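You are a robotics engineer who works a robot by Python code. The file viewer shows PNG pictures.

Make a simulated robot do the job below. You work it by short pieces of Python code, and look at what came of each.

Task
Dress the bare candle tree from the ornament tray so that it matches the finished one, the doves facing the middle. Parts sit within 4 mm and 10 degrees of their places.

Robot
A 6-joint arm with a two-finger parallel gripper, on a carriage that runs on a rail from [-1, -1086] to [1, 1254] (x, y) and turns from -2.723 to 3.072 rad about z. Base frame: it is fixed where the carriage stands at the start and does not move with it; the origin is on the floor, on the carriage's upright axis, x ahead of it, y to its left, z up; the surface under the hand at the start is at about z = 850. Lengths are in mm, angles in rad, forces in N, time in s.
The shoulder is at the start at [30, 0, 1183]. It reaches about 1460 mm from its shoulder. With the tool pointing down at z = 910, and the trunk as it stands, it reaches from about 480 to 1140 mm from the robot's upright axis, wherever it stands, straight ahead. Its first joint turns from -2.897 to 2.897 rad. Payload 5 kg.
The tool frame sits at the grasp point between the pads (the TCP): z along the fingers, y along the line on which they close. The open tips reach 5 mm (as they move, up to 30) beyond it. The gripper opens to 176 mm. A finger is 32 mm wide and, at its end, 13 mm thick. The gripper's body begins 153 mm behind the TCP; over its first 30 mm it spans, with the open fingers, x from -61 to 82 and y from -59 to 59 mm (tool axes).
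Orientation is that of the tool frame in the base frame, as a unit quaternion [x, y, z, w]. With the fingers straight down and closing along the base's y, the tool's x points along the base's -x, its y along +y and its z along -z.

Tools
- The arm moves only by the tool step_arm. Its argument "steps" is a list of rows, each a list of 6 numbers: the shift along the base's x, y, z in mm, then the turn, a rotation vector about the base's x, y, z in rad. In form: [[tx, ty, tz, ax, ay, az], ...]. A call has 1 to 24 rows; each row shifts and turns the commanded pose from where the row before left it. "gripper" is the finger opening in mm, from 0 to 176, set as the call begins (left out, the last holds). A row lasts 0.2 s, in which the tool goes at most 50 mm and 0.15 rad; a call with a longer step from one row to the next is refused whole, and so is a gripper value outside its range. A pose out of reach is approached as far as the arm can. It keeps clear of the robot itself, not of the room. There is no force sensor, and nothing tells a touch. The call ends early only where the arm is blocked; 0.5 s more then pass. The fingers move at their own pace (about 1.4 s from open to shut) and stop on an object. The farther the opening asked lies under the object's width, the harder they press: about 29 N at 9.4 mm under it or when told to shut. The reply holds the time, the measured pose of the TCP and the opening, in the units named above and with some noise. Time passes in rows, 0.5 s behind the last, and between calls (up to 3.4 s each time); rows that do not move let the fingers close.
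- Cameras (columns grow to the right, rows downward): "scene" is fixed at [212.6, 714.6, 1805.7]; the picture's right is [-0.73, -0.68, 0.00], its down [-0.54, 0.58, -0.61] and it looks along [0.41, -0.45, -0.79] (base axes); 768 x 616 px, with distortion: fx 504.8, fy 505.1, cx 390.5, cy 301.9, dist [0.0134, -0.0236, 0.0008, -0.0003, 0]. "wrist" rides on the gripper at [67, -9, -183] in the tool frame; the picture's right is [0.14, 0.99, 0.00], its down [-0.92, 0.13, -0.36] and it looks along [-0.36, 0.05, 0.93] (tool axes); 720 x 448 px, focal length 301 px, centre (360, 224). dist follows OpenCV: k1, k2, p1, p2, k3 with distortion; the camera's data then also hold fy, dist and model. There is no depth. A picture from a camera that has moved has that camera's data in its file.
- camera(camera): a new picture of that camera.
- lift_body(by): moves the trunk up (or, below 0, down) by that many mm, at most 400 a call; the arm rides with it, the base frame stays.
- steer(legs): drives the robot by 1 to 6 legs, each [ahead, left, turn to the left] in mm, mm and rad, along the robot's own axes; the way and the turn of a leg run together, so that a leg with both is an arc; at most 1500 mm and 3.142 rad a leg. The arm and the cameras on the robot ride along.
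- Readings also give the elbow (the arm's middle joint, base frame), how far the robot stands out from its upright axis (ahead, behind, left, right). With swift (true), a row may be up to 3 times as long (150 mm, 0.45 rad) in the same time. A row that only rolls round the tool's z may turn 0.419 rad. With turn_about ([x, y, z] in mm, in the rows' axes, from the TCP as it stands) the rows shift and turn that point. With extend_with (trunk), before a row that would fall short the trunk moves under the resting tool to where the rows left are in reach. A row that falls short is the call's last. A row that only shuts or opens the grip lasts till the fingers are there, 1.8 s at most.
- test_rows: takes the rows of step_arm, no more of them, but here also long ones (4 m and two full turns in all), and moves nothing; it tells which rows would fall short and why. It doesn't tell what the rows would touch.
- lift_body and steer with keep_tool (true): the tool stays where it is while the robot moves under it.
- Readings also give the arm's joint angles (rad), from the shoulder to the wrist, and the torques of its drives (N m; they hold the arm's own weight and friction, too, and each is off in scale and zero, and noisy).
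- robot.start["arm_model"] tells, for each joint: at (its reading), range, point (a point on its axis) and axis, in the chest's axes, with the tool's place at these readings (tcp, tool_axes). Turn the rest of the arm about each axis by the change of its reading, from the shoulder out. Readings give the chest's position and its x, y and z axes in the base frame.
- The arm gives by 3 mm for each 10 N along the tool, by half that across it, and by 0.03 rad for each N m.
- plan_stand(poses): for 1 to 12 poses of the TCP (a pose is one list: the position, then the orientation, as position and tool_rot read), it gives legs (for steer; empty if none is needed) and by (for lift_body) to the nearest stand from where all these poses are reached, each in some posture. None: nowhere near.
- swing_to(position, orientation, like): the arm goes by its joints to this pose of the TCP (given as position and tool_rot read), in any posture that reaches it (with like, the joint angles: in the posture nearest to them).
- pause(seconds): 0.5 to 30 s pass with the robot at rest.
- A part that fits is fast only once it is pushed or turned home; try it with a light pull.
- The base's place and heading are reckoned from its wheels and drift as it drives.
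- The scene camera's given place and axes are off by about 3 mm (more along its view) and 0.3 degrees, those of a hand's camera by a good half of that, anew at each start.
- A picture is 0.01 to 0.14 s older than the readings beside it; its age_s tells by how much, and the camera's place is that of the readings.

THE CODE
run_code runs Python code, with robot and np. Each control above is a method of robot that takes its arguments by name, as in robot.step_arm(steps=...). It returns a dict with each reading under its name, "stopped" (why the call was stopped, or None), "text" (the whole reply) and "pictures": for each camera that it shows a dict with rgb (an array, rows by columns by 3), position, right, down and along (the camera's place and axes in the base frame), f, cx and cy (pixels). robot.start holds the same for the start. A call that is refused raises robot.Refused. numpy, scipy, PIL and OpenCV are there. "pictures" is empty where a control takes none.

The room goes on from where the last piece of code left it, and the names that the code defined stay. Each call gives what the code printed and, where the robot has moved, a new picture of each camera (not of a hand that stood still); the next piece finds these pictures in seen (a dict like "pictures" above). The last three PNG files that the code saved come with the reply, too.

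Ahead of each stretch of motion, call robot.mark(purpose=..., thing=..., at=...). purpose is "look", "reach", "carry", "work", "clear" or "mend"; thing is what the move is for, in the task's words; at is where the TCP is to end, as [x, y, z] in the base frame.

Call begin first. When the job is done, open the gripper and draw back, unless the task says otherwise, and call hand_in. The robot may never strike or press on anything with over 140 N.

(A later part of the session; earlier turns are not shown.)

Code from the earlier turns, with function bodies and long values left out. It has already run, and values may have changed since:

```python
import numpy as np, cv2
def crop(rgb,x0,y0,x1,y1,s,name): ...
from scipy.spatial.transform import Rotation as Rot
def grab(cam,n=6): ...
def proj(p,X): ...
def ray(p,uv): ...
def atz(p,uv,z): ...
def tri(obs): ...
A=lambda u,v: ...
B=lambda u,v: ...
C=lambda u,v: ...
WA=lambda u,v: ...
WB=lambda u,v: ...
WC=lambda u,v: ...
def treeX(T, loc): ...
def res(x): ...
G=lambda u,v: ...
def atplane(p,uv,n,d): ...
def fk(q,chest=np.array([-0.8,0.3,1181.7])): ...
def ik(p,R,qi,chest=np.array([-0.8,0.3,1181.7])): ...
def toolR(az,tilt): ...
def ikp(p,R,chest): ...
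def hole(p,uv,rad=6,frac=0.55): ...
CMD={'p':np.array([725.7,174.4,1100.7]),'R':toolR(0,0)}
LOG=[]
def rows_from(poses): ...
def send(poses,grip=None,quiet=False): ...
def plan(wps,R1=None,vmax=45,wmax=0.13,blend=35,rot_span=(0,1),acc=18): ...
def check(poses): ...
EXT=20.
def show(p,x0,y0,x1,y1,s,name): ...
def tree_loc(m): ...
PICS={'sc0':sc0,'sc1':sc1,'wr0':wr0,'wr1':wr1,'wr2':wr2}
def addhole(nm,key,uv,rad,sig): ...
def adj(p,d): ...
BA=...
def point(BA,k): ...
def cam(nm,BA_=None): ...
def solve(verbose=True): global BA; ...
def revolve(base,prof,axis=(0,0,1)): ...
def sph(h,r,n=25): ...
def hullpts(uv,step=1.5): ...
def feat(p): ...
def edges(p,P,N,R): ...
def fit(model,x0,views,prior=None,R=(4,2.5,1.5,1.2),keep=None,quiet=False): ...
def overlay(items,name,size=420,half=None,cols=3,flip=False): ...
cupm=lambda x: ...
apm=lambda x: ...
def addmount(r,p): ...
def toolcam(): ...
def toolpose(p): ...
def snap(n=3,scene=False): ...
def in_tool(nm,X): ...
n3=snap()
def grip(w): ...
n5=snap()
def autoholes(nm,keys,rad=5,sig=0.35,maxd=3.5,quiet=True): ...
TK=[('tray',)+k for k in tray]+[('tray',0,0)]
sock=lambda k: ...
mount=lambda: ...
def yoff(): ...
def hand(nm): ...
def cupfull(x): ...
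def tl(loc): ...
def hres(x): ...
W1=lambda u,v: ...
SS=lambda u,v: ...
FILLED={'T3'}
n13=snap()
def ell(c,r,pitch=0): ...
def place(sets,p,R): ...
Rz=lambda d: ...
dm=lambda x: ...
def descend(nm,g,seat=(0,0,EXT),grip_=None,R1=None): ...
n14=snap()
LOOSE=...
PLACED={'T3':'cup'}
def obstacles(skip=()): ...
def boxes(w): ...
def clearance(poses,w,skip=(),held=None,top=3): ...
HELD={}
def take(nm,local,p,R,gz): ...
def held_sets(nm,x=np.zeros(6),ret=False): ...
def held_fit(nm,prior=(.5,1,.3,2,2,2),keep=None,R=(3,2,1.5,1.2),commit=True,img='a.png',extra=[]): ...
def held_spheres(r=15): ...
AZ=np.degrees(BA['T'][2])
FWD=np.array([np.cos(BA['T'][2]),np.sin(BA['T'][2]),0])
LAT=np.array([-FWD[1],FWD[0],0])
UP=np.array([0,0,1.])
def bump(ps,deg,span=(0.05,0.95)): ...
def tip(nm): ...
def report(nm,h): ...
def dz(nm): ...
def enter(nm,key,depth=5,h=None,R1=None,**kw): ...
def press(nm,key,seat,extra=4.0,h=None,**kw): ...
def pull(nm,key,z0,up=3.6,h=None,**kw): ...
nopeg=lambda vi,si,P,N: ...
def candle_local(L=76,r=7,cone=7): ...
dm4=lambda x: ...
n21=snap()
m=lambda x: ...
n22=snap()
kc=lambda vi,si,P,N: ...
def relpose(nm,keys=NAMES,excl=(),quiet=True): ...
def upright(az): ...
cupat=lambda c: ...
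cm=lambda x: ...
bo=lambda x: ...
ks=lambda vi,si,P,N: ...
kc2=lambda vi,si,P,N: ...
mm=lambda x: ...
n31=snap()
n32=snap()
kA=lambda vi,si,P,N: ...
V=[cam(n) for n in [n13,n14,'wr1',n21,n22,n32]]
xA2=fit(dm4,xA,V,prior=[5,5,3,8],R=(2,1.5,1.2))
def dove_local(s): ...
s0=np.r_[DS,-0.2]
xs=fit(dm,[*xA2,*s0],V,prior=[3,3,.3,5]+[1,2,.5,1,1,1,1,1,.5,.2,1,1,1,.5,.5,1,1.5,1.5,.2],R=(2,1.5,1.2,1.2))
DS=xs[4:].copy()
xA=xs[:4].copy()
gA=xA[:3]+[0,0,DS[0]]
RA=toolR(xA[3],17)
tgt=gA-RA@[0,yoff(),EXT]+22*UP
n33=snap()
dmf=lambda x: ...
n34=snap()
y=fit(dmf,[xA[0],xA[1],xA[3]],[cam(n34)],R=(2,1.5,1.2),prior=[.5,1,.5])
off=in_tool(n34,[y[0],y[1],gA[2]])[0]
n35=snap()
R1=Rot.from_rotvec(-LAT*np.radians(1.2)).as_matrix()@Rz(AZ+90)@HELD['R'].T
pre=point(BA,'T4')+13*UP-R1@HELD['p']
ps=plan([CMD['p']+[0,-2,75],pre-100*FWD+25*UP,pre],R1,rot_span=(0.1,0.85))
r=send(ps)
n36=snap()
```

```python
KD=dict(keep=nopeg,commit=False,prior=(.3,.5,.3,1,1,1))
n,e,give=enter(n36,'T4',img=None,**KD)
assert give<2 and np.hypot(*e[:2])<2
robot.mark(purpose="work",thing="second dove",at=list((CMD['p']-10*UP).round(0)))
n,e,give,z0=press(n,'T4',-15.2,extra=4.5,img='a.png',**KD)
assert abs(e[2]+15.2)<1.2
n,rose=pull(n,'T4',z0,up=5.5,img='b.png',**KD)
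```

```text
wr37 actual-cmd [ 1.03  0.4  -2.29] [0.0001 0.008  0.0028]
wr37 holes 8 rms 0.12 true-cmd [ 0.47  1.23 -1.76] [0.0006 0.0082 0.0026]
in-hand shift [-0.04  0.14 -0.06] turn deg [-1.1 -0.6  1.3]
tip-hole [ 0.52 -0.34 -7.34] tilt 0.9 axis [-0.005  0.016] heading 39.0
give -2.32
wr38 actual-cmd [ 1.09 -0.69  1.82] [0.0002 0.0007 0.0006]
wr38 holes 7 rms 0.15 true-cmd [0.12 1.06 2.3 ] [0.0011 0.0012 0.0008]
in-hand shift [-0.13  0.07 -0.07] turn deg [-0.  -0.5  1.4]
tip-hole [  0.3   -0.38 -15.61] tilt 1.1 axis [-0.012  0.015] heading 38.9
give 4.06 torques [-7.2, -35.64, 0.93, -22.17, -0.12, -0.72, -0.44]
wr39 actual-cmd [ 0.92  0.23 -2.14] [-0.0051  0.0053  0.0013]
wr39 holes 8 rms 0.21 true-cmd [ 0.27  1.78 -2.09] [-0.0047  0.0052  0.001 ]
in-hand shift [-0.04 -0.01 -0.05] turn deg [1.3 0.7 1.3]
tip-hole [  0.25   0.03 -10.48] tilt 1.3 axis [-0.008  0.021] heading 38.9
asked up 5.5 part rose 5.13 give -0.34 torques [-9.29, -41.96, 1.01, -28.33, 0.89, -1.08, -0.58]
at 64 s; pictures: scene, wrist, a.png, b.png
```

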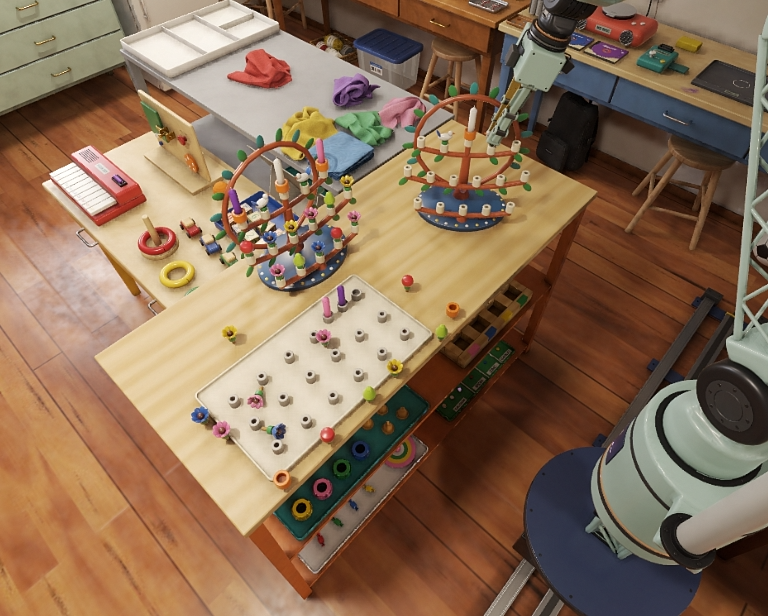

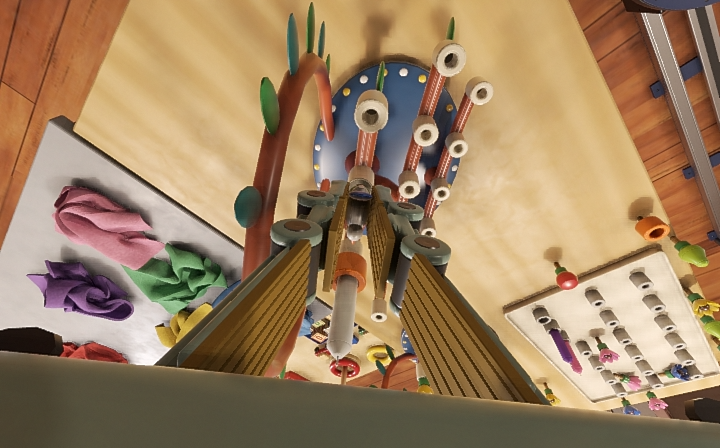

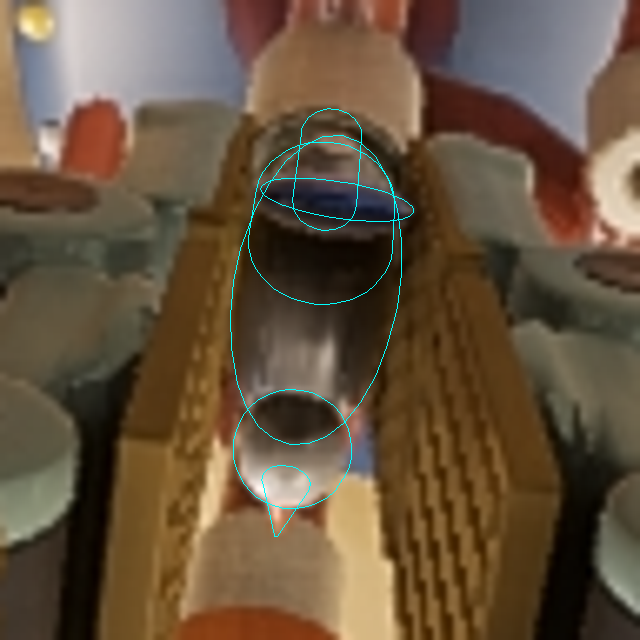

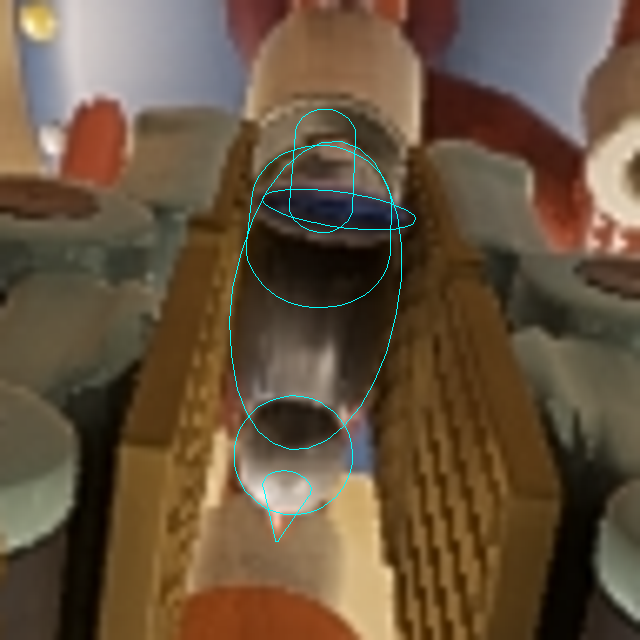

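```python
p0=CMD['p'].copy();send([(p0+[0,0,-4.5],CMD['R']),(p0+[0,0,-8.0],CMD['R'])],quiet=True)
n40=snap();relpose(n40,excl=['T4']);report(n40,point(BA,'T4'))
robot.mark(purpose="clear",thing="second dove",at=list((CMD['p']+50*UP).round(0)))
grip(24);n41=snap();FILLED.add('T4');PLACED['T4']='dove';relpose(n41)
import time;t0=time.time();solve();print(time.time()-t0)
show(PICS[n14],0,0,200,120,7,'a.png');show(PICS[n14],430,100,630,300,6,'b.png');show(PICS[n22],0,0,260,330,4,'c.png')
```

```text
wr40 actual-cmd [ 1.1  -0.46  0.49] [-0.0017  0.0056 -0.0004]
wr40 holes 7 rms 0.14 true-cmd [0.41 1.08 0.97] [-0.0009  0.0059  0.0002]
tip-hole [  0.35  -0.46 -15.41] tilt 1.1 axis [-0.007  0.017] heading 38.9
grip 23.9 t 65.0 None
wr41 actual-cmd [ 0.78  1.56 -0.72] [-0.0052  0.0015  0.0017]
wr41 holes 7 rms 0.12 true-cmd [ 1.43  1.68 -0.69] [-0.005   0.0013  0.0018]
sc [ 0.7107 -1.3281  6.2304  0.0045  0.004   0.0011] +- [1.5004 1.63   0.9616 0.0014 0.0013 0.0007]
wr [ 0.35    0.4271  1.8877  0.0028  0.0051 -0.0009] +- [0.1798 0.4624 0.4144 0.0005 0.0005 0.0005]
tray [621.5008 222.8267  -0.0112  69.9232  71.8433 877.2807] +- [0.1815 0.1714 0.0005 0.0638 0.0504 0.5916]
T [ 755.425  -155.7998   -0.8928] +- [0.1596 0.1578 0.0006]
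m [  60.125    60.1063   60.0446   50.0597  100.1489  912.1757  916.0939  928.1092  966.9533  974.971   990.9938 1052.979  1032.2489 1044.3545] +- [0.0623 0.0521 0.0628 0.0766 0.1387 0.6425 0.6435 0.6534 0.6151 0.6261 0.6216 0.6514 0.6123 0.6104]
sc0 30 rms 0.09 max 0.25 []
wr0 23 rms 0.12 max 0.59 [-0.3181  0.1753  0.3153 -0.0008 -0.0012 -0.0003]
wr1 18 rms 0.08 max 0.18 [-0.5011 -0.0679  0.3317 -0.     -0.0006 -0.0003]
wr2 3 rms 0.27 max 0.56 [ 0.6126  0.7909 -0.2371 -0.0005  0.0008  0.0004]
wr3 4 rms 0.12 max 0.3 [ 0.7092  0.383  -0.4207 -0.0001  0.0006  0.0004]
wr5 4 rms 0.16 max 0.3 [ 0.4432 -0.0404 -0.3124  0.0002  0.0006  0.0003]
wr6 11 rms 0.17 max 0.6 [ 0.9796  0.3248 -0.0466 -0.0005  0.0012  0.0003]
wr7 10 rms 0.14 max 0.3 [ 0.1764 -0.181   0.1553  0.0001  0.0004  0.0003]
wr8 10 rms 0.22 max 0.7 [ 0.7285  0.0104 -0.3086  0.0001  0.0013  0.0002]
wr9 10 rms 0.14 max 0.27 [ 0.0174 -0.4482 -0.14    0.0005 -0.      0.0007]
wr10 10 rms 0.19 max 0.53 [-0.8842  0.4321 -0.2299 -0.0004 -0.0009  0.0003]
wr11 10 rms 0.17 max 0.3 [-0.531  -0.0167  0.3412 -0.0003 -0.0002 -0.0003]
wr12 10 rms 0.15 max 0.34 [-0.3023  0.0107  0.063   0.     -0.0003  0.0004]
wr13 14 rms 0.1 max 0.21 [ 0.2116 -0.7381  1.1418  0.0007  0.0008 -0.0003]
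wr14 10 rms 0.1 max 0.24 [-0.1174  0.2632 -0.1282 -0.     -0.0003  0.0007]
wr15 10 rms 0.26 max 0.95 [ 0.1791 -0.4054 -0.3597  0.0006 -0.0004  0.0006]
wr16 7 rms 0.14 max 0.31 [-0.4615 -0.0735  0.2864 -0.0001 -0.0006 -0.0003]
wr17 6 rms 0.14 max 0.25 [ 0.3105  0.4488  0.0255 -0.0006  0.0004  0.0004]
wr18 6 rms 0.15 max 0.27 [ 0.2168 -0.1018 -0.0517  0.0002  0.0003  0.0001]
wr19 6 rms 0.17 max 0.37 [ 0.1195  0.0325 -0.1001 -0.0001  0.0002  0.0001]
wr20 6 rms 0.17 max 0.5 [ 0.0258  0.5018  0.3696 -0.0007 -0.0001  0.0002]
wr21 6 rms 0.1 max 0.21 [ 0.0387 -0.3464 -0.0815  0.0007  0.0001 -0.0001]
wr23 5 rms 0.1 max 0.21 [ 0.0279  0.4924  0.0018 -0.0005 -0.      0.0003]
wr22 5 rms 0.13 max 0.26 [ 0.0021  0.4363  0.0784 -0.0004 -0.      0.0003]
wr24 8 rms 0.15 max 0.32 [-0.0829  0.3789  0.134  -0.0005  0.0002 -0.0002]
wr25 8 rms 0.09 max 0.24 [ 0.6146 -0.0253 -0.1025  0.0001  0.0011  0.0002]
wr26 8 rms 0.14 max 0.34 [-0.5094 -0.2556  0.1324  0.0002 -0.001  -0.0003]
wr27 8 rms 0.1 max 0.2 [-0.3026  0.0204  0.1404  0.     -0.0004 -0.0004]
wr28 8 rms 0.2 max 0.31 [-0.9865 -0.6366  0.3127  0.0006 -0.0017 -0.0009]
wr29 8 rms 0.14 max 0.41 [-0.9704  0.3037  0.1359 -0.0005 -0.0009 -0.0002]
wr30 8 rms 0.12 max 0.28 [-0.2503 -0.2533 -0.134   0.0006 -0.0001 -0.0004]
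wr31 5 rms 0.2 max 0.36 [-0.3495 -0.4135  0.1323  0.0006 -0.0003 -0.001 ]
wr32 5 rms 0.2 max 0.36 [-0.3479 -0.4132  0.133   0.0006 -0.0003 -0.001 ]
wr33 5 rms 0.12 max 0.27 [-0.1516 -0.3169 -0.2566  0.0004  0.     -0.0001]
wr34 5 rms 0.13 max 0.23 [ 0.1991 -0.2255 -0.2046  0.0004  0.0003 -0.0003]
wr35 5 rms 0.13 max 0.19 [ 0.1773 -0.2149 -0.1264  0.0004  0.0002 -0.0003]
wr36 7 rms 0.12 max 0.19 [ 0.2937 -0.5377 -0.1482  0.0011  0.0006 -0.0002]
wr37 8 rms 0.12 max 0.23 [ 0.0434  0.0343 -0.2302 -0.0001 -0.0001  0.0002]
wr38 7 rms 0.1 max 0.24 [ 0.6663  0.2831 -0.1533 -0.0004  0.0008  0.0003]
wr39 8 rms 0.15 max 0.46 [ 0.397   0.1162  0.0303 -0.0004  0.0001  0.0003]
wr40 7 rms 0.11 max 0.24 [ 0.3794  0.2841 -0.1    -0.0005  0.0007  0.    ]
wr41 7 rms 0.12 max 0.34 [-1.1338  0.0021  0.1675 -0.0002 -0.0009 -0.0004]
14.200748205184937
at 65 s; pictures: scene, wrist, a.png, b.png, c.png
```

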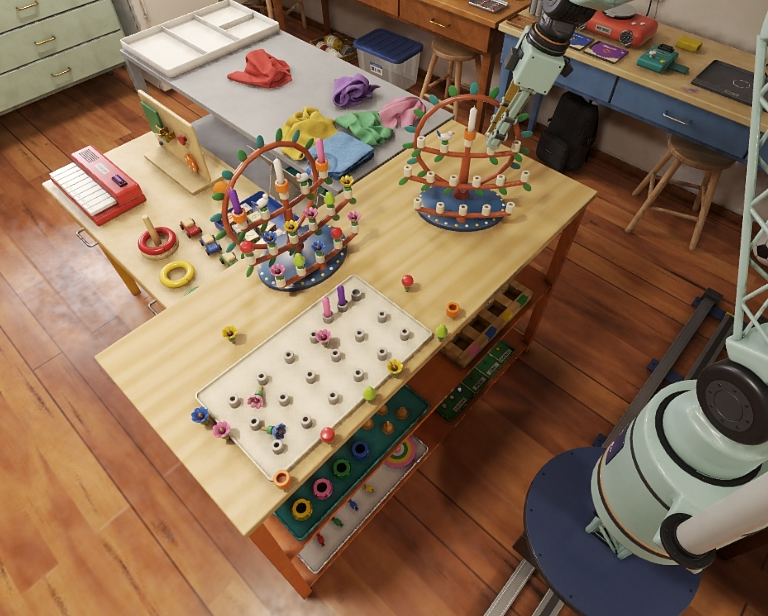

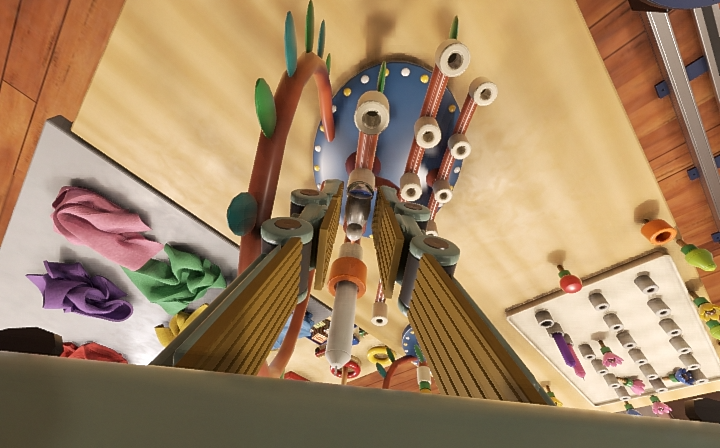

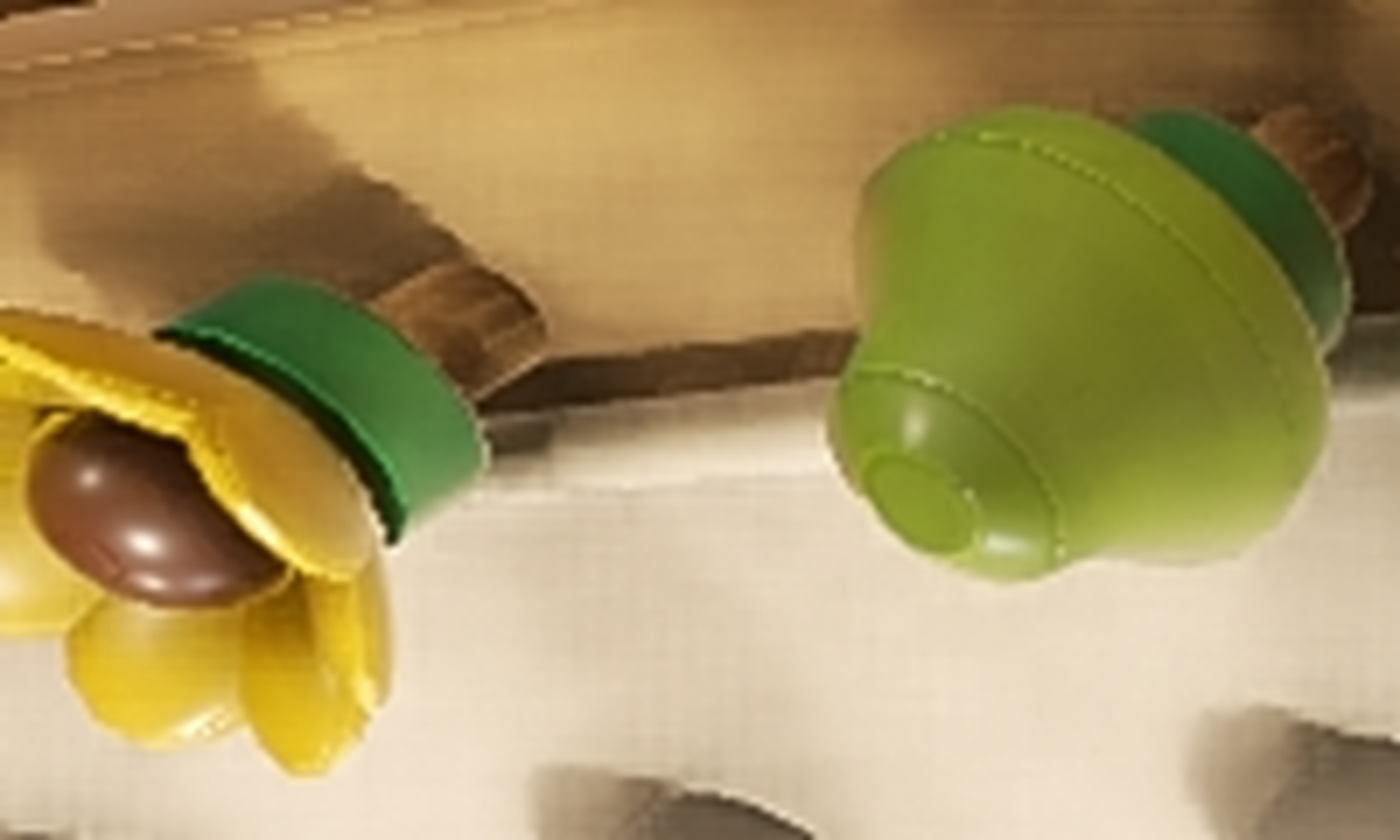

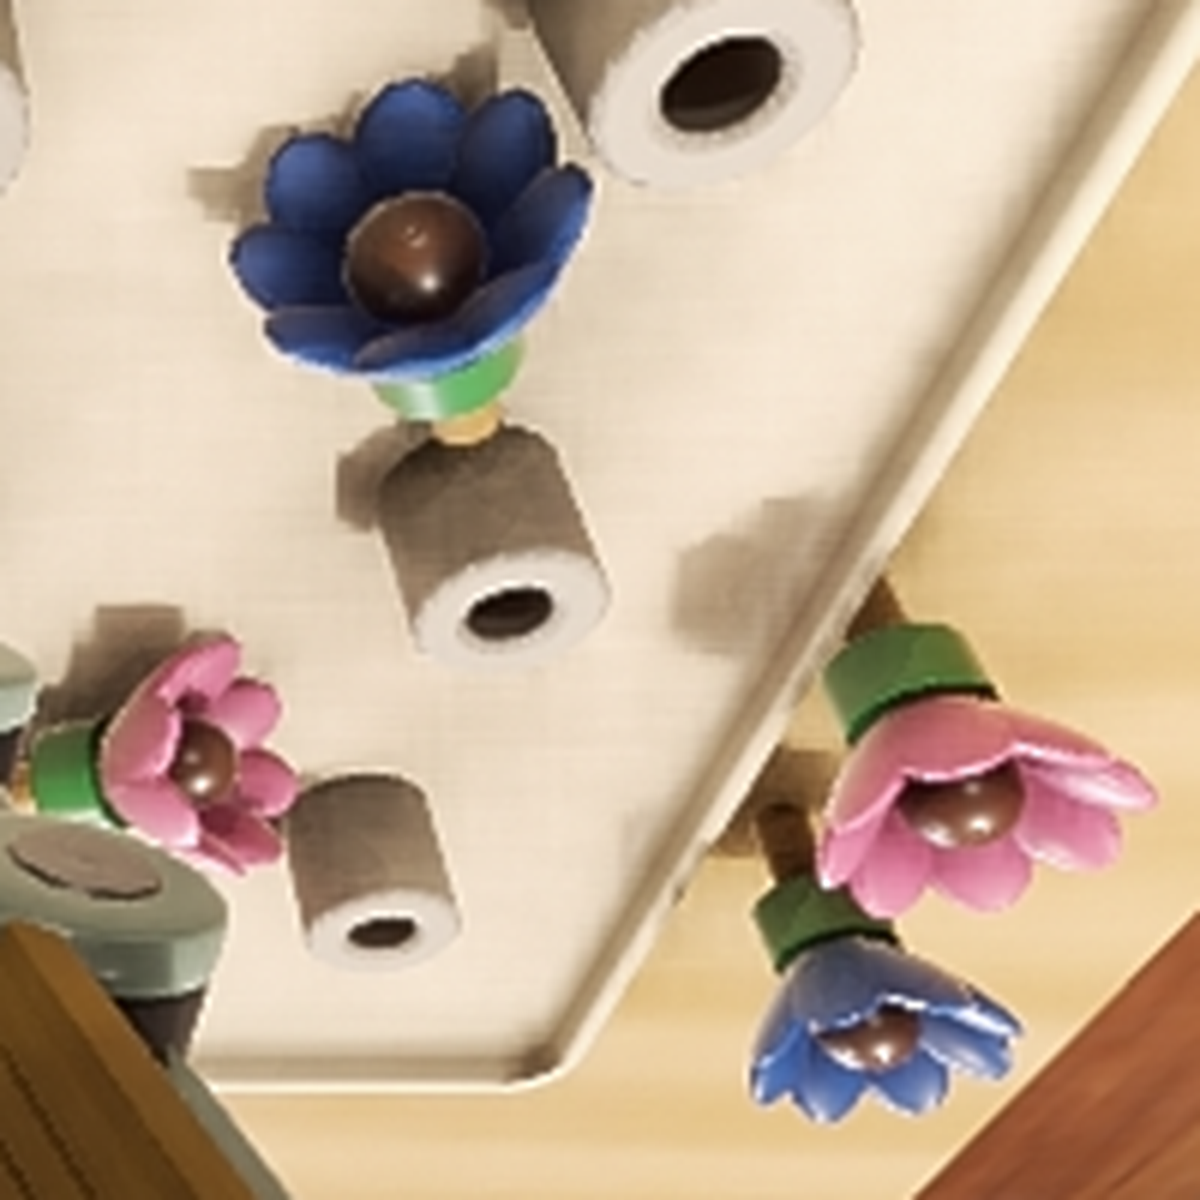

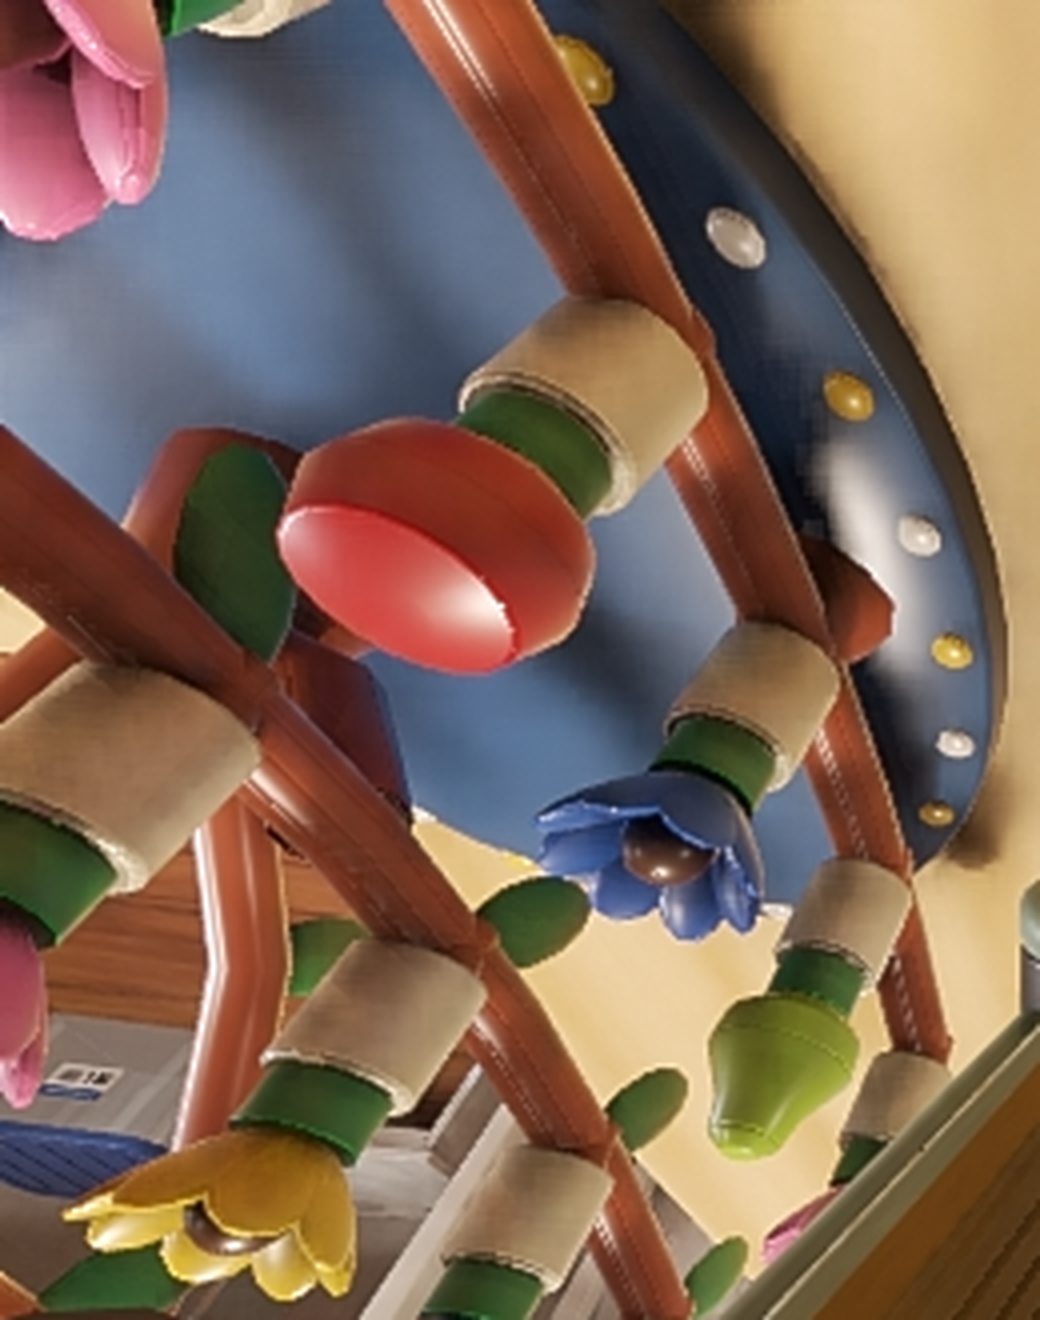

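```python
AZ=np.degrees(BA['T'][2]);FWD=np.array([np.cos(BA['T'][2]),np.sin(BA['T'][2]),0]);LAT=np.array([-FWD[1],FWD[0],0])
O0=[0,0,0]
STEM=lambda:[revolve(O0,[(16.8,7.85),(25.2,7.85)]),revolve(O0,[(0,2.4),(1.6,3.6),(16.8,3.6)])]
def apple_local(s): return [revolve(O0,[(26,6),(s[0],s[1]),(s[2],s[3]),(s[4],s[5]),(s[6],0.5)])]+STEM()
def pear_local(s): return [revolve(O0,[(s[6]-6,s[4]+1),(s[3],s[4]),(s[6],s[5])]),revolve(O0,[(25.5,7),(s[0],s[7]),(s[1],s[2]),(s[1]+7,s[2]-4)])]+STEM()
def flower_local(s,ph=0):
    a=np.radians(ph)+np.arange(8)*np.pi/4
    tips=np.concatenate([np.stack([rr*np.cos(a+da),rr*np.sin(a+da),0*a+hh],1) for da,rr,hh in [(0,s[2],s[3]),(0.12,s[2]-0.8,s[3]-0.7),(-0.12,s[2]-0.8,s[3]-0.7)]])
    return [revolve(O0,sph(s[0],s[1],15)),np.vstack([tips,revolve(O0,[(25.3,5.5),(s[4],s[5])])])]+STEM()
def cup_local(): return [revolve(O0,[(16.8,13.7),(17.5,14.38),(36.5,14.38),(37.2,13.7)]),revolve(O0,[(0,2.4),(1.6,3.6),(16.8,3.6)])]
I3=np.eye(3)
V=[cam(n) for n in [n3,n5,n22,n21,n31,n13,'wr1']]
xap=fit(lambda x:place(apple_local(x[3:]),x[:3],I3),[706.5,116.8,851,30,11.5,38.5,14.5,47,11.5,48.5],V,prior=[3,3,3]+[2]*7,R=(4,3,2,1.5,1.2))
o=[(c,place(apple_local(xap[3:]),xap[:3],I3)) for c in V[:3]]
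V=[cam(n) for n in [n3,n5,'wr2',n21,n22,'wr1']]
xpe=fit(lambda x:place(pear_local(x[3:]),x[:3],I3),[554,174.5,851,29,35,13,52,5.5,3,55,11],V,prior=[3,3,3]+[2]*8,R=(5,4,3,2,1.5,1.2))
o+=[(c,place(pear_local(xpe[3:]),xpe[:3],I3)) for c in (V[0],V[3],V[4])]
overlay(o,'a.png')
def brown(p,uv,rad):
    return uv
X1,_=tri([(cam(n5),np.array([619,162.])),(cam(n33),np.array([615,188.])),(cam('wr1'),np.array([290+724/3.5,656/3.5]))]);print(X1,_)
V=[cam(n) for n in [n3,n5,n31,n33,'wr2','wr1']]
best=None
for ph in (0,15,30):
    x=fit(lambda x:place(flower_local(x[4:],x[3]),x[:3],I3),[X1[0],X1[1],X1[2]-37,ph,37,6.2,18,42,32,12],V,prior=[2,2,2,20]+[2]*6,R=(4,3,2,1.5,1.2))
xfl=x
overlay([(c,place(flower_local(x[4:],x[3]),x[:3],I3)) for c in V],'b.png')
```

```text
fit [707.23 117.39 850.1   32.35  12.16  36.9   13.85  47.54  11.97  48.5 ] median res 0.24 n 738
fit [557.15 173.4  850.15  30.77  39.88  12.99  55.62   4.77  -0.18  62.22  11.95] median res 0.33 n 772
[730.605  361.7596 894.8414] [array([-0.5, -0.2]), array([-1.8,  1.5]), array([ 0.8, -0.7])]
fit [731.88 360.99 855.26  -4.8   38.58   6.12  16.91  44.11  40.33  15.13] median res 0.31 n 1119
fit [731.84 361.02 855.21  28.94  38.65   6.12  16.81  44.16  40.67  15.23] median res 0.31 n 1117
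fit [731.82 361.01 855.28  31.57  38.61   6.11  17.    44.12  35.81  12.41] median res 0.32 n 1120
at 65 s; pictures: a.png, b.png
```

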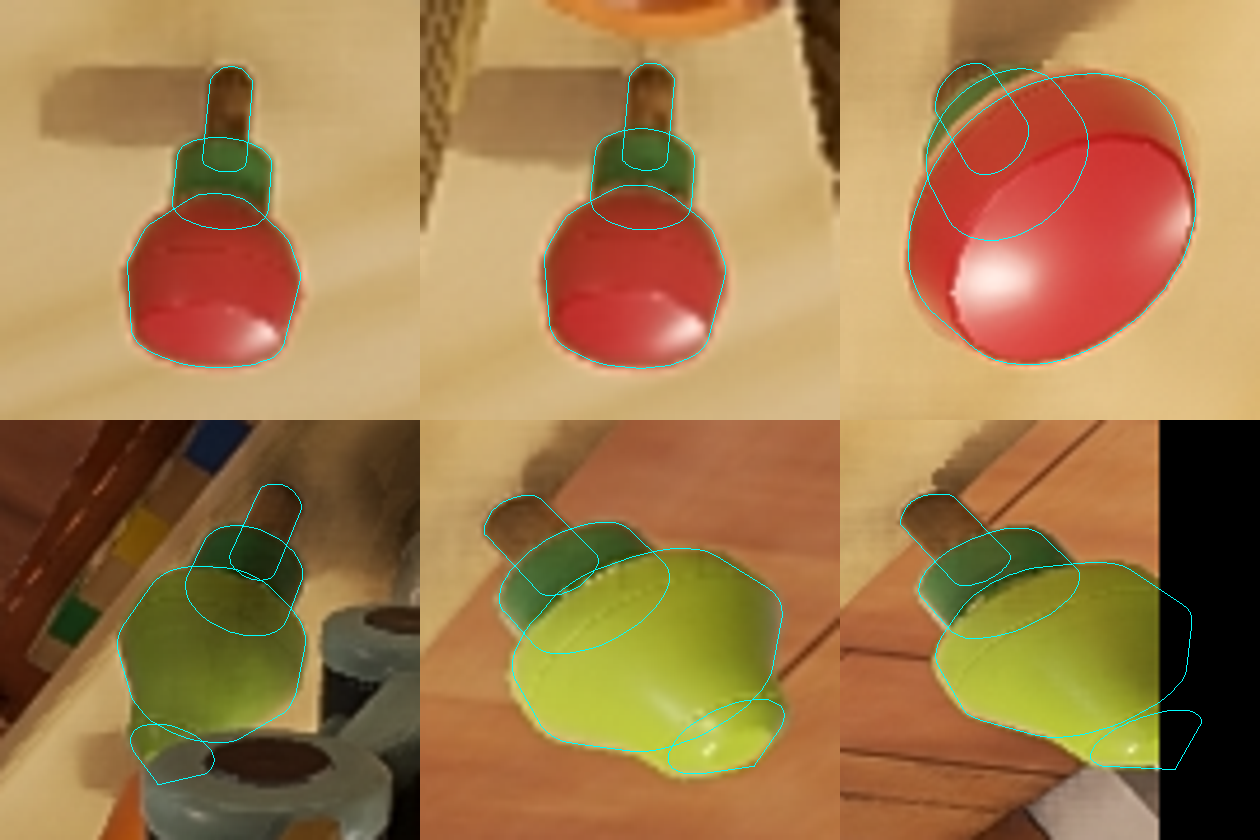

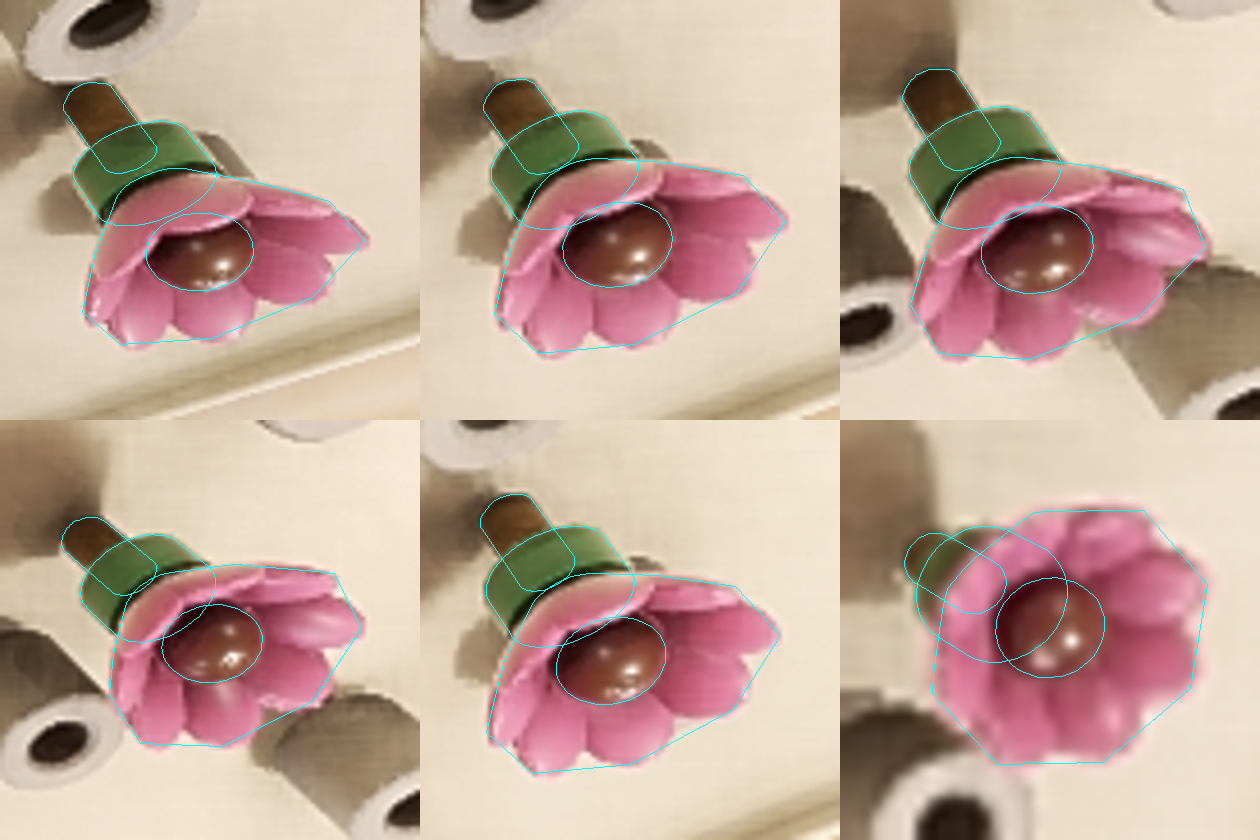

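```python
ZT,ZTR=850.1,855.3
def flower_local(s,ph=0):
    a=np.radians(ph)+np.arange(7)*2*np.pi/7
    tips=np.concatenate([np.stack([rr*np.cos(a+da),rr*np.sin(a+da),0*a+hh],1) for da,rr,hh in [(0,s[2],s[3]),(0.15,s[2]-0.7,s[3]-0.8),(-0.15,s[2]-0.7,s[3]-0.8)]])
    return [revolve(O0,sph(s[0],s[1],15)),np.vstack([tips,revolve(O0,[(25.3,5.5),(s[4],s[5])])])]+STEM()
def pear_local(s): return [revolve(O0,[(25.5,7),(s[0],s[1]),(s[2],s[3]),(s[2]+4,s[3]-2)]),revolve(O0,[(50,6.6),(s[4],s[5]),(s[6],s[7])])]+STEM()
_lastcost=[0]
def score(sets,V):
    t=0
    for p in V:
        P,N=hullpts(proj(p,sets));ok=(P[:,0]>2)&(P[:,1]>2)&(P[:,0]<p['rgb'].shape[1]-2)&(P[:,1]<p['rgb'].shape[0]-2)
        if ok.sum()>3: off,g=edges(p,P[ok],N[ok],2);t+=np.mean(np.minimum(np.abs(off),1.5))
    return t
def fitflower(b,V,FS,Rw=I3,freez=False):
    ph=min(np.arange(0,51,4),key=lambda ph:score(place(flower_local(FS,ph),b,Rw)[1],V))
    x=fit(lambda x:place(flower_local(FS,x[2]),[x[0],x[1],b[2]],Rw),[b[0],b[1],ph],V,prior=[3,3,10],R=(3,2,1.5,1.2),quiet=True)
    ph=min(np.arange(0,51,4),key=lambda ph:score(place(flower_local(FS,ph),[x[0],x[1],b[2]],Rw)[1],V))
    return fit(lambda x:place(flower_local(FS,x[2]),[x[0],x[1],b[2]],Rw),[x[0],x[1],ph],V,prior=[3,3,10],R=(2,1.5,1.2))
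FS=np.array([38.6,6.1,17.6,44.3,35,12.2])
V=[cam(n) for n in [n3,n5,n31,n33,'wr2','wr1']]
x=fitflower([731.85,361,ZTR],V,FS)
x=fit(lambda x:place(flower_local(x[3:],x[2]),[x[0],x[1],ZTR],I3),[*x,*FS],V,prior=[2,2,10]+[1]*6,R=(2,1.5,1.2));FS=x[3:]
PART={'pink1':('flower',np.array([x[0],x[1],ZTR]),x[2])}
AS=np.array([30,11.3,38,14.1,47.4,11.8,48.6]);PS=np.array([30.5,11.5,38.5,13,56.5,5.3,59.8,2.7])
V=[cam(n) for n in [n14,n21,n22,'wr1','wr0']]
x=fit(lambda x:place(pear_local(x[2:]),[x[0],x[1],ZT],I3),[567,390,*PS],V[1:],prior=[3,3]+[.01]*8,R=(4,3,2,1.5))
x=fit(lambda x:place(pear_local(x[2:]),[x[0],x[1],ZT],I3),x,V,prior=[3,3]+[1]*8,R=(4,3,2,1.5,1.2));PS=x[2:];PART['pear2']=('pear',np.array([x[0],x[1],ZT]),0)
def LOCAL(kind,ph=0): return {'flower':lambda:flower_local(FS,ph),'pear':lambda:pear_local(PS),'apple':lambda:apple_local(AS),'cup':cup_local}[kind]()
o=[(V[0],place(LOCAL('pear'),PART['pear2'][1],I3)),(cam(n5),place(LOCAL('flower',PART['pink1'][2]),PART['pink1'][1],I3))]
for k,kind,xy,vs in [('pear1','pear',(557.1,173.4),[n21,n5,'wr2','wr1']),('apple1','apple',(707.2,117.4),[n22,n3,n5,n21,n31]),('apple2','apple',(565,503),['wr1','wr0','sc0']),('cup1','cup',(581,105),[n5,'wr1','wr0',n41,'sc0']),('cup2','cup',(568,611),['wr0','sc0']),
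    ('yel1','flower',(569,312),[n13,n3,n5,'wr1',n22]),('yel2','flower',(892,492),[n31,n33,'sc0']),('pink2','flower',(720,635),[n14,n13,'wr1','sc0']),('blue1','flower',(774,645),[n14,n13,'wr1','sc0'])]:
    V=[cam(n) for n in vs];print(k,end=' ')
    if kind=='flower': x=fitflower([*xy,ZT],V,FS);ph=x[2]
    else: x=fit(lambda x:place(LOCAL(kind),[x[0],x[1],ZT],I3),xy,V,prior=[4,4],R=(4,3,2,1.5,1.2));ph=0
    PART[k]=(kind,np.array([x[0],x[1],ZT]),ph);o.append((V[0],place(LOCAL(kind,ph),PART[k][1],I3)))
overlay(o,'a.png',cols=4,size=360)
for k,(kind,b,ph) in PART.items(): LOOSE[k]=[b[0],b[1],b[2]+(27 if kind=='cup' else 40),18]
```

```text
fit [731.89 360.93  24.  ] median res 0.32 n 1123
fit [731.85 361.    34.12  38.58   6.13  16.82  43.74  34.99  11.95] median res 0.32 n 1111
fit [567.78 389.8   30.5   11.5   38.5   13.    56.5    5.3   59.8    2.7 ] median res 0.4 n 314
fit [568.35 389.3   30.46  11.77  40.22  13.15  55.61   6.61  59.5    2.94] median res 0.31 n 547
pear1 fit [557.17 173.51] median res 0.32 n 443
apple1 fit [707.25 117.47] median res 0.31 n 568
apple2 fit [564.39 506.03] median res 0.3 n 184
cup1 fit [580.93 103.29] median res 0.43 n 290
cup2 fit [567.44 611.  ] median res 0.5 n 92
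yel1 fit [570.01 311.06  39.99] median res 0.46 n 892
yel2 fit [892.35 492.11   8.01] median res 0.33 n 311
pink2 fit [719.22 635.91  34.04] median res 0.28 n 527
blue1 fit [774.71 646.66  36.  ] median res 0.39 n 468
at 65 s; pictures: a.png
```

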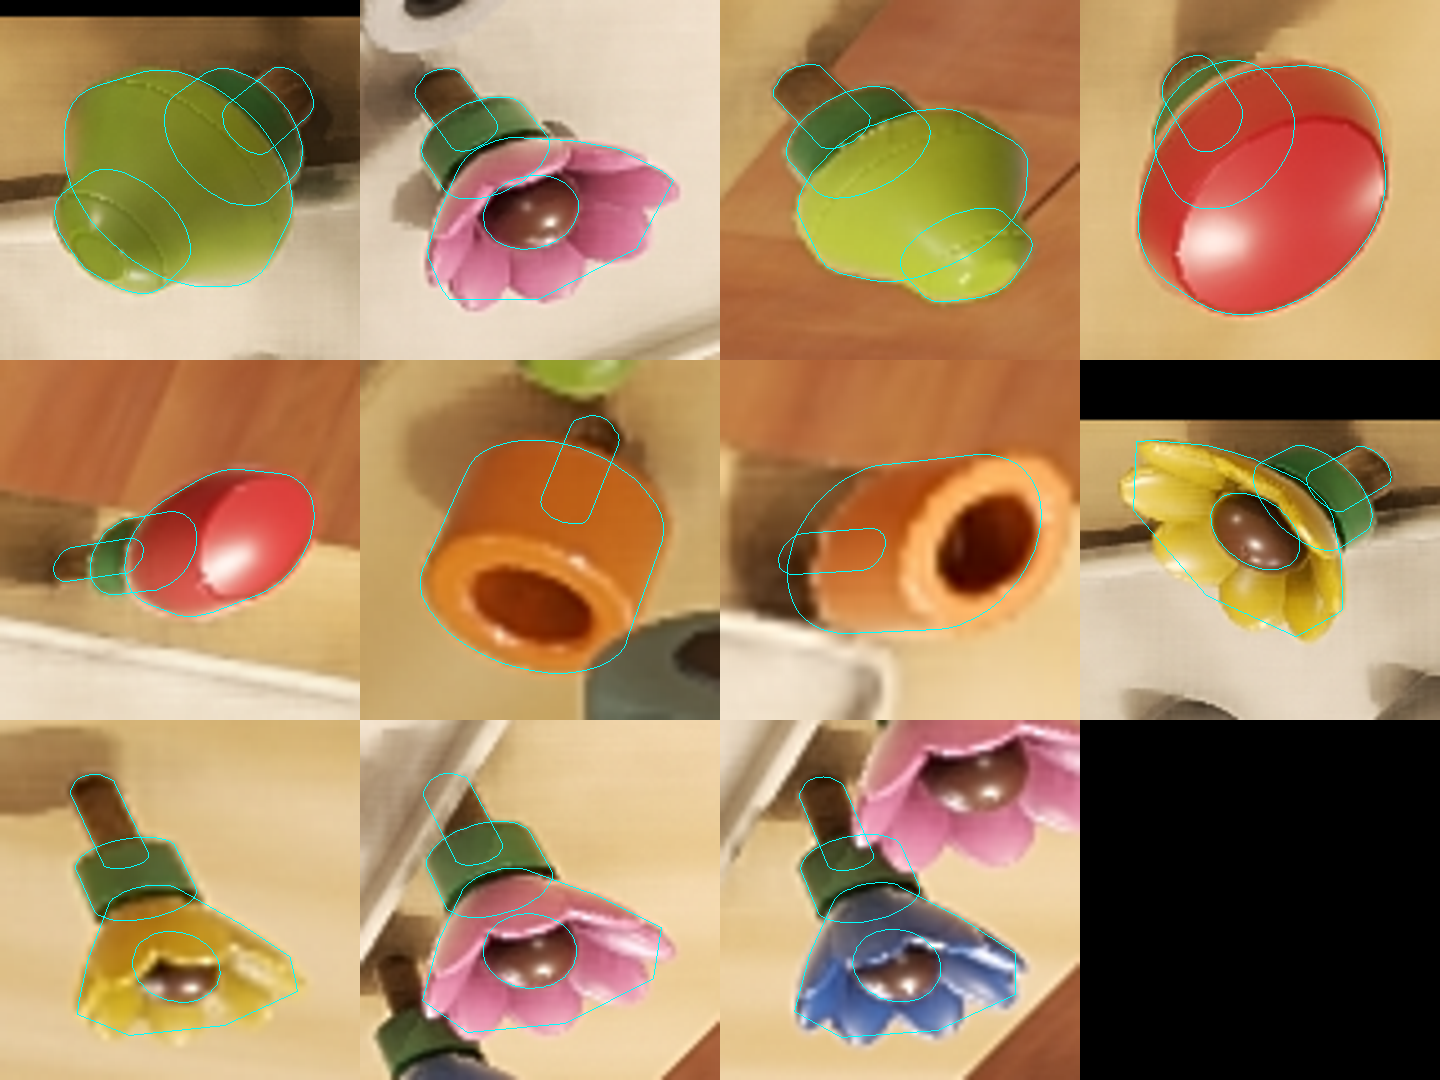

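```python
def flower_local(s,ph=0): return [revolve(O0,sph(38.6,6.1,15)),revolve(O0,[(25.3,5.5),(35,12),(43.7,17.2)])]+STEM()
x=fit(lambda x:place(cup_local(),[x[0],x[1],ZT],I3),[565,617],[cam('wr0'),cam('sc0')],prior=[4,4],R=(3,2,1.5,1.2));PART['cup2']=('cup',np.array([x[0],x[1],ZT]),0);LOOSE['cup2'][:2]=x
GZ={'cup':27.,'apple':38.,'pear':38.,'flower':41.}
TILT=25
def keepfor(kind,c,base,axis=UP,peg=True):
    a=proj(c,[base,base+np.array(axis)*40]);d=a[1]-a[0];d/=np.linalg.norm(d);nl=len(LOCAL(kind))
    def k(vi,si,P,N):
        ok=np.full(len(P),True)
        if si==nl-1 and not peg: return ~ok
        if kind=='flower':
            if si==0: return N@d>-0.1
            if si==1: return (N@d<-0.35)&(N@d>-0.85)
        return ok
    return k
def qpath(poses):
    q=np.array(LOG[-1][0]['joint angles']);ch=np.array(LOG[-1][0]['chest position']);Q=[q]
    for p,R in poses:
        q,e=ik(p,R,q,ch);Q.append(q)
    return np.array(Q)
def transit(wps,R1,spans=((0.12,0.88),),bumps=(0,10,18,26),**kw):
    best=None
    for b in bumps:
        for sp in spans:
            ps=bump(plan(wps,R1,rot_span=sp,**kw),b,sp);rows=np.array(rows_from(ps))
            if np.linalg.norm(rows[:,3:],axis=1).max()>0.149: continue
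            Q=qpath(ps);mdq=np.abs(np.diff(Q,axis=0)).max();s=mdq+max(0,0.3-Q[:,5].min())*3+b*0.003+10*max(0,np.abs(Q[:,6]).max()-2.9)
            if best is None or s<best[0]: best=(s,ps,b,sp,mdq,Q)
    s,ps,b,sp,mdq,Q=best;print('rows',len(ps),'bump',b,sp,'max dq',mdq.round(2),'min q5',Q[:,5].min().round(2),'end',Q[-1].round(2));return ps
def locate(nm,k,img=None):
    kind,b,ph=PART[k];c=cam(nm);m=lambda x:place(LOCAL(kind),[x[0],x[1],b[2]],I3)
    x=fit(m,b[:2],[c],prior=[2,2],keep=keepfor(kind,c,b),R=(3,2,1.5,1.2),quiet=True)
    print(k,'seen at',x.round(2),'moved',(x-b[:2]).round(2))
    if img: overlay([(c,m(x))],img,size=600,half=50)
    return np.array([x[0],x[1],b[2]])
def goto_part(k,az,lead,w,name,tilt=None,w0=None):
    kind,b,ph=PART[k];R=toolR(az,tilt or TILT);g=b+GZ[kind]*UP;end=g-R@[0,yoff(),EXT];pre=end+42*UP
    u=lead[-1]-pre;u[2]=0;u/=np.linalg.norm(u)
    ps=transit(lead+[pre+45*u+40*UP,pre],R,spans=((0.15,0.88),(0.15,0.6)),blend=35)
    clearance(ps,w0 or w,top=4);c0=dict(CMD);CMD.update(p=pre,R=R);clearance([(end,R)],w,skip=[k],top=3);CMD.update(c0)
    return ps,end
def go(ps,end,k,name,w=None):
    robot.mark(purpose="reach",thing=name,at=list(end.round(0)))
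    send(ps,grip=w);n=snap();relpose(n,TK);b=locate(n,k,'a.png');return n,b
up=CMD['p']+52*UP-4*FWD
ps,end=goto_part('cup1',AZ,[up,up-100*FWD+5*UP],44,'candle cup',w0=24)
n,b=go(ps,end,'cup1','candle cup')
```

```text
fit [567.32 616.83] median res 0.28 n 94
rows 21 bump 0 (0.15, 0.6) max dq 0.3 min q5 0.46 end [-0.45  0.35  0.    2.35 -0.94  0.54  2.18]
clear [('bareT4part', (np.float64(-6.0), 2)), ('barehoop', (np.float64(4.0), 1)), ('bareleaves', (np.float64(6.0), 1)), ('bareT4', (np.float64(10.5), 1))] lowest z 903.3
clear [('pear1', (np.float64(20.6), 1))] lowest z 861.3
t 69.7 cmd [575.8 110.  937.2] err [ 2.  -1.7 -1. ] rot [-0.004  0.002 -0.002] grip 23.9 stop None q [-0.447, 0.351, 0.0, 2.344, -0.937, 0.543, 2.178] chest 1049.0
wr42 actual-cmd [ 1.94  0.03 -0.14] [-0.0053  0.0022 -0.0003]
wr42 holes 4 rms 0.07 true-cmd [ 2.37 -0.43 -0.39] [-0.0055  0.0022 -0.0007]
cup1 seen at [581.41 103.29] moved [ 0.48 -0.  ]
at 70 s; pictures: scene, wrist, a.png
```

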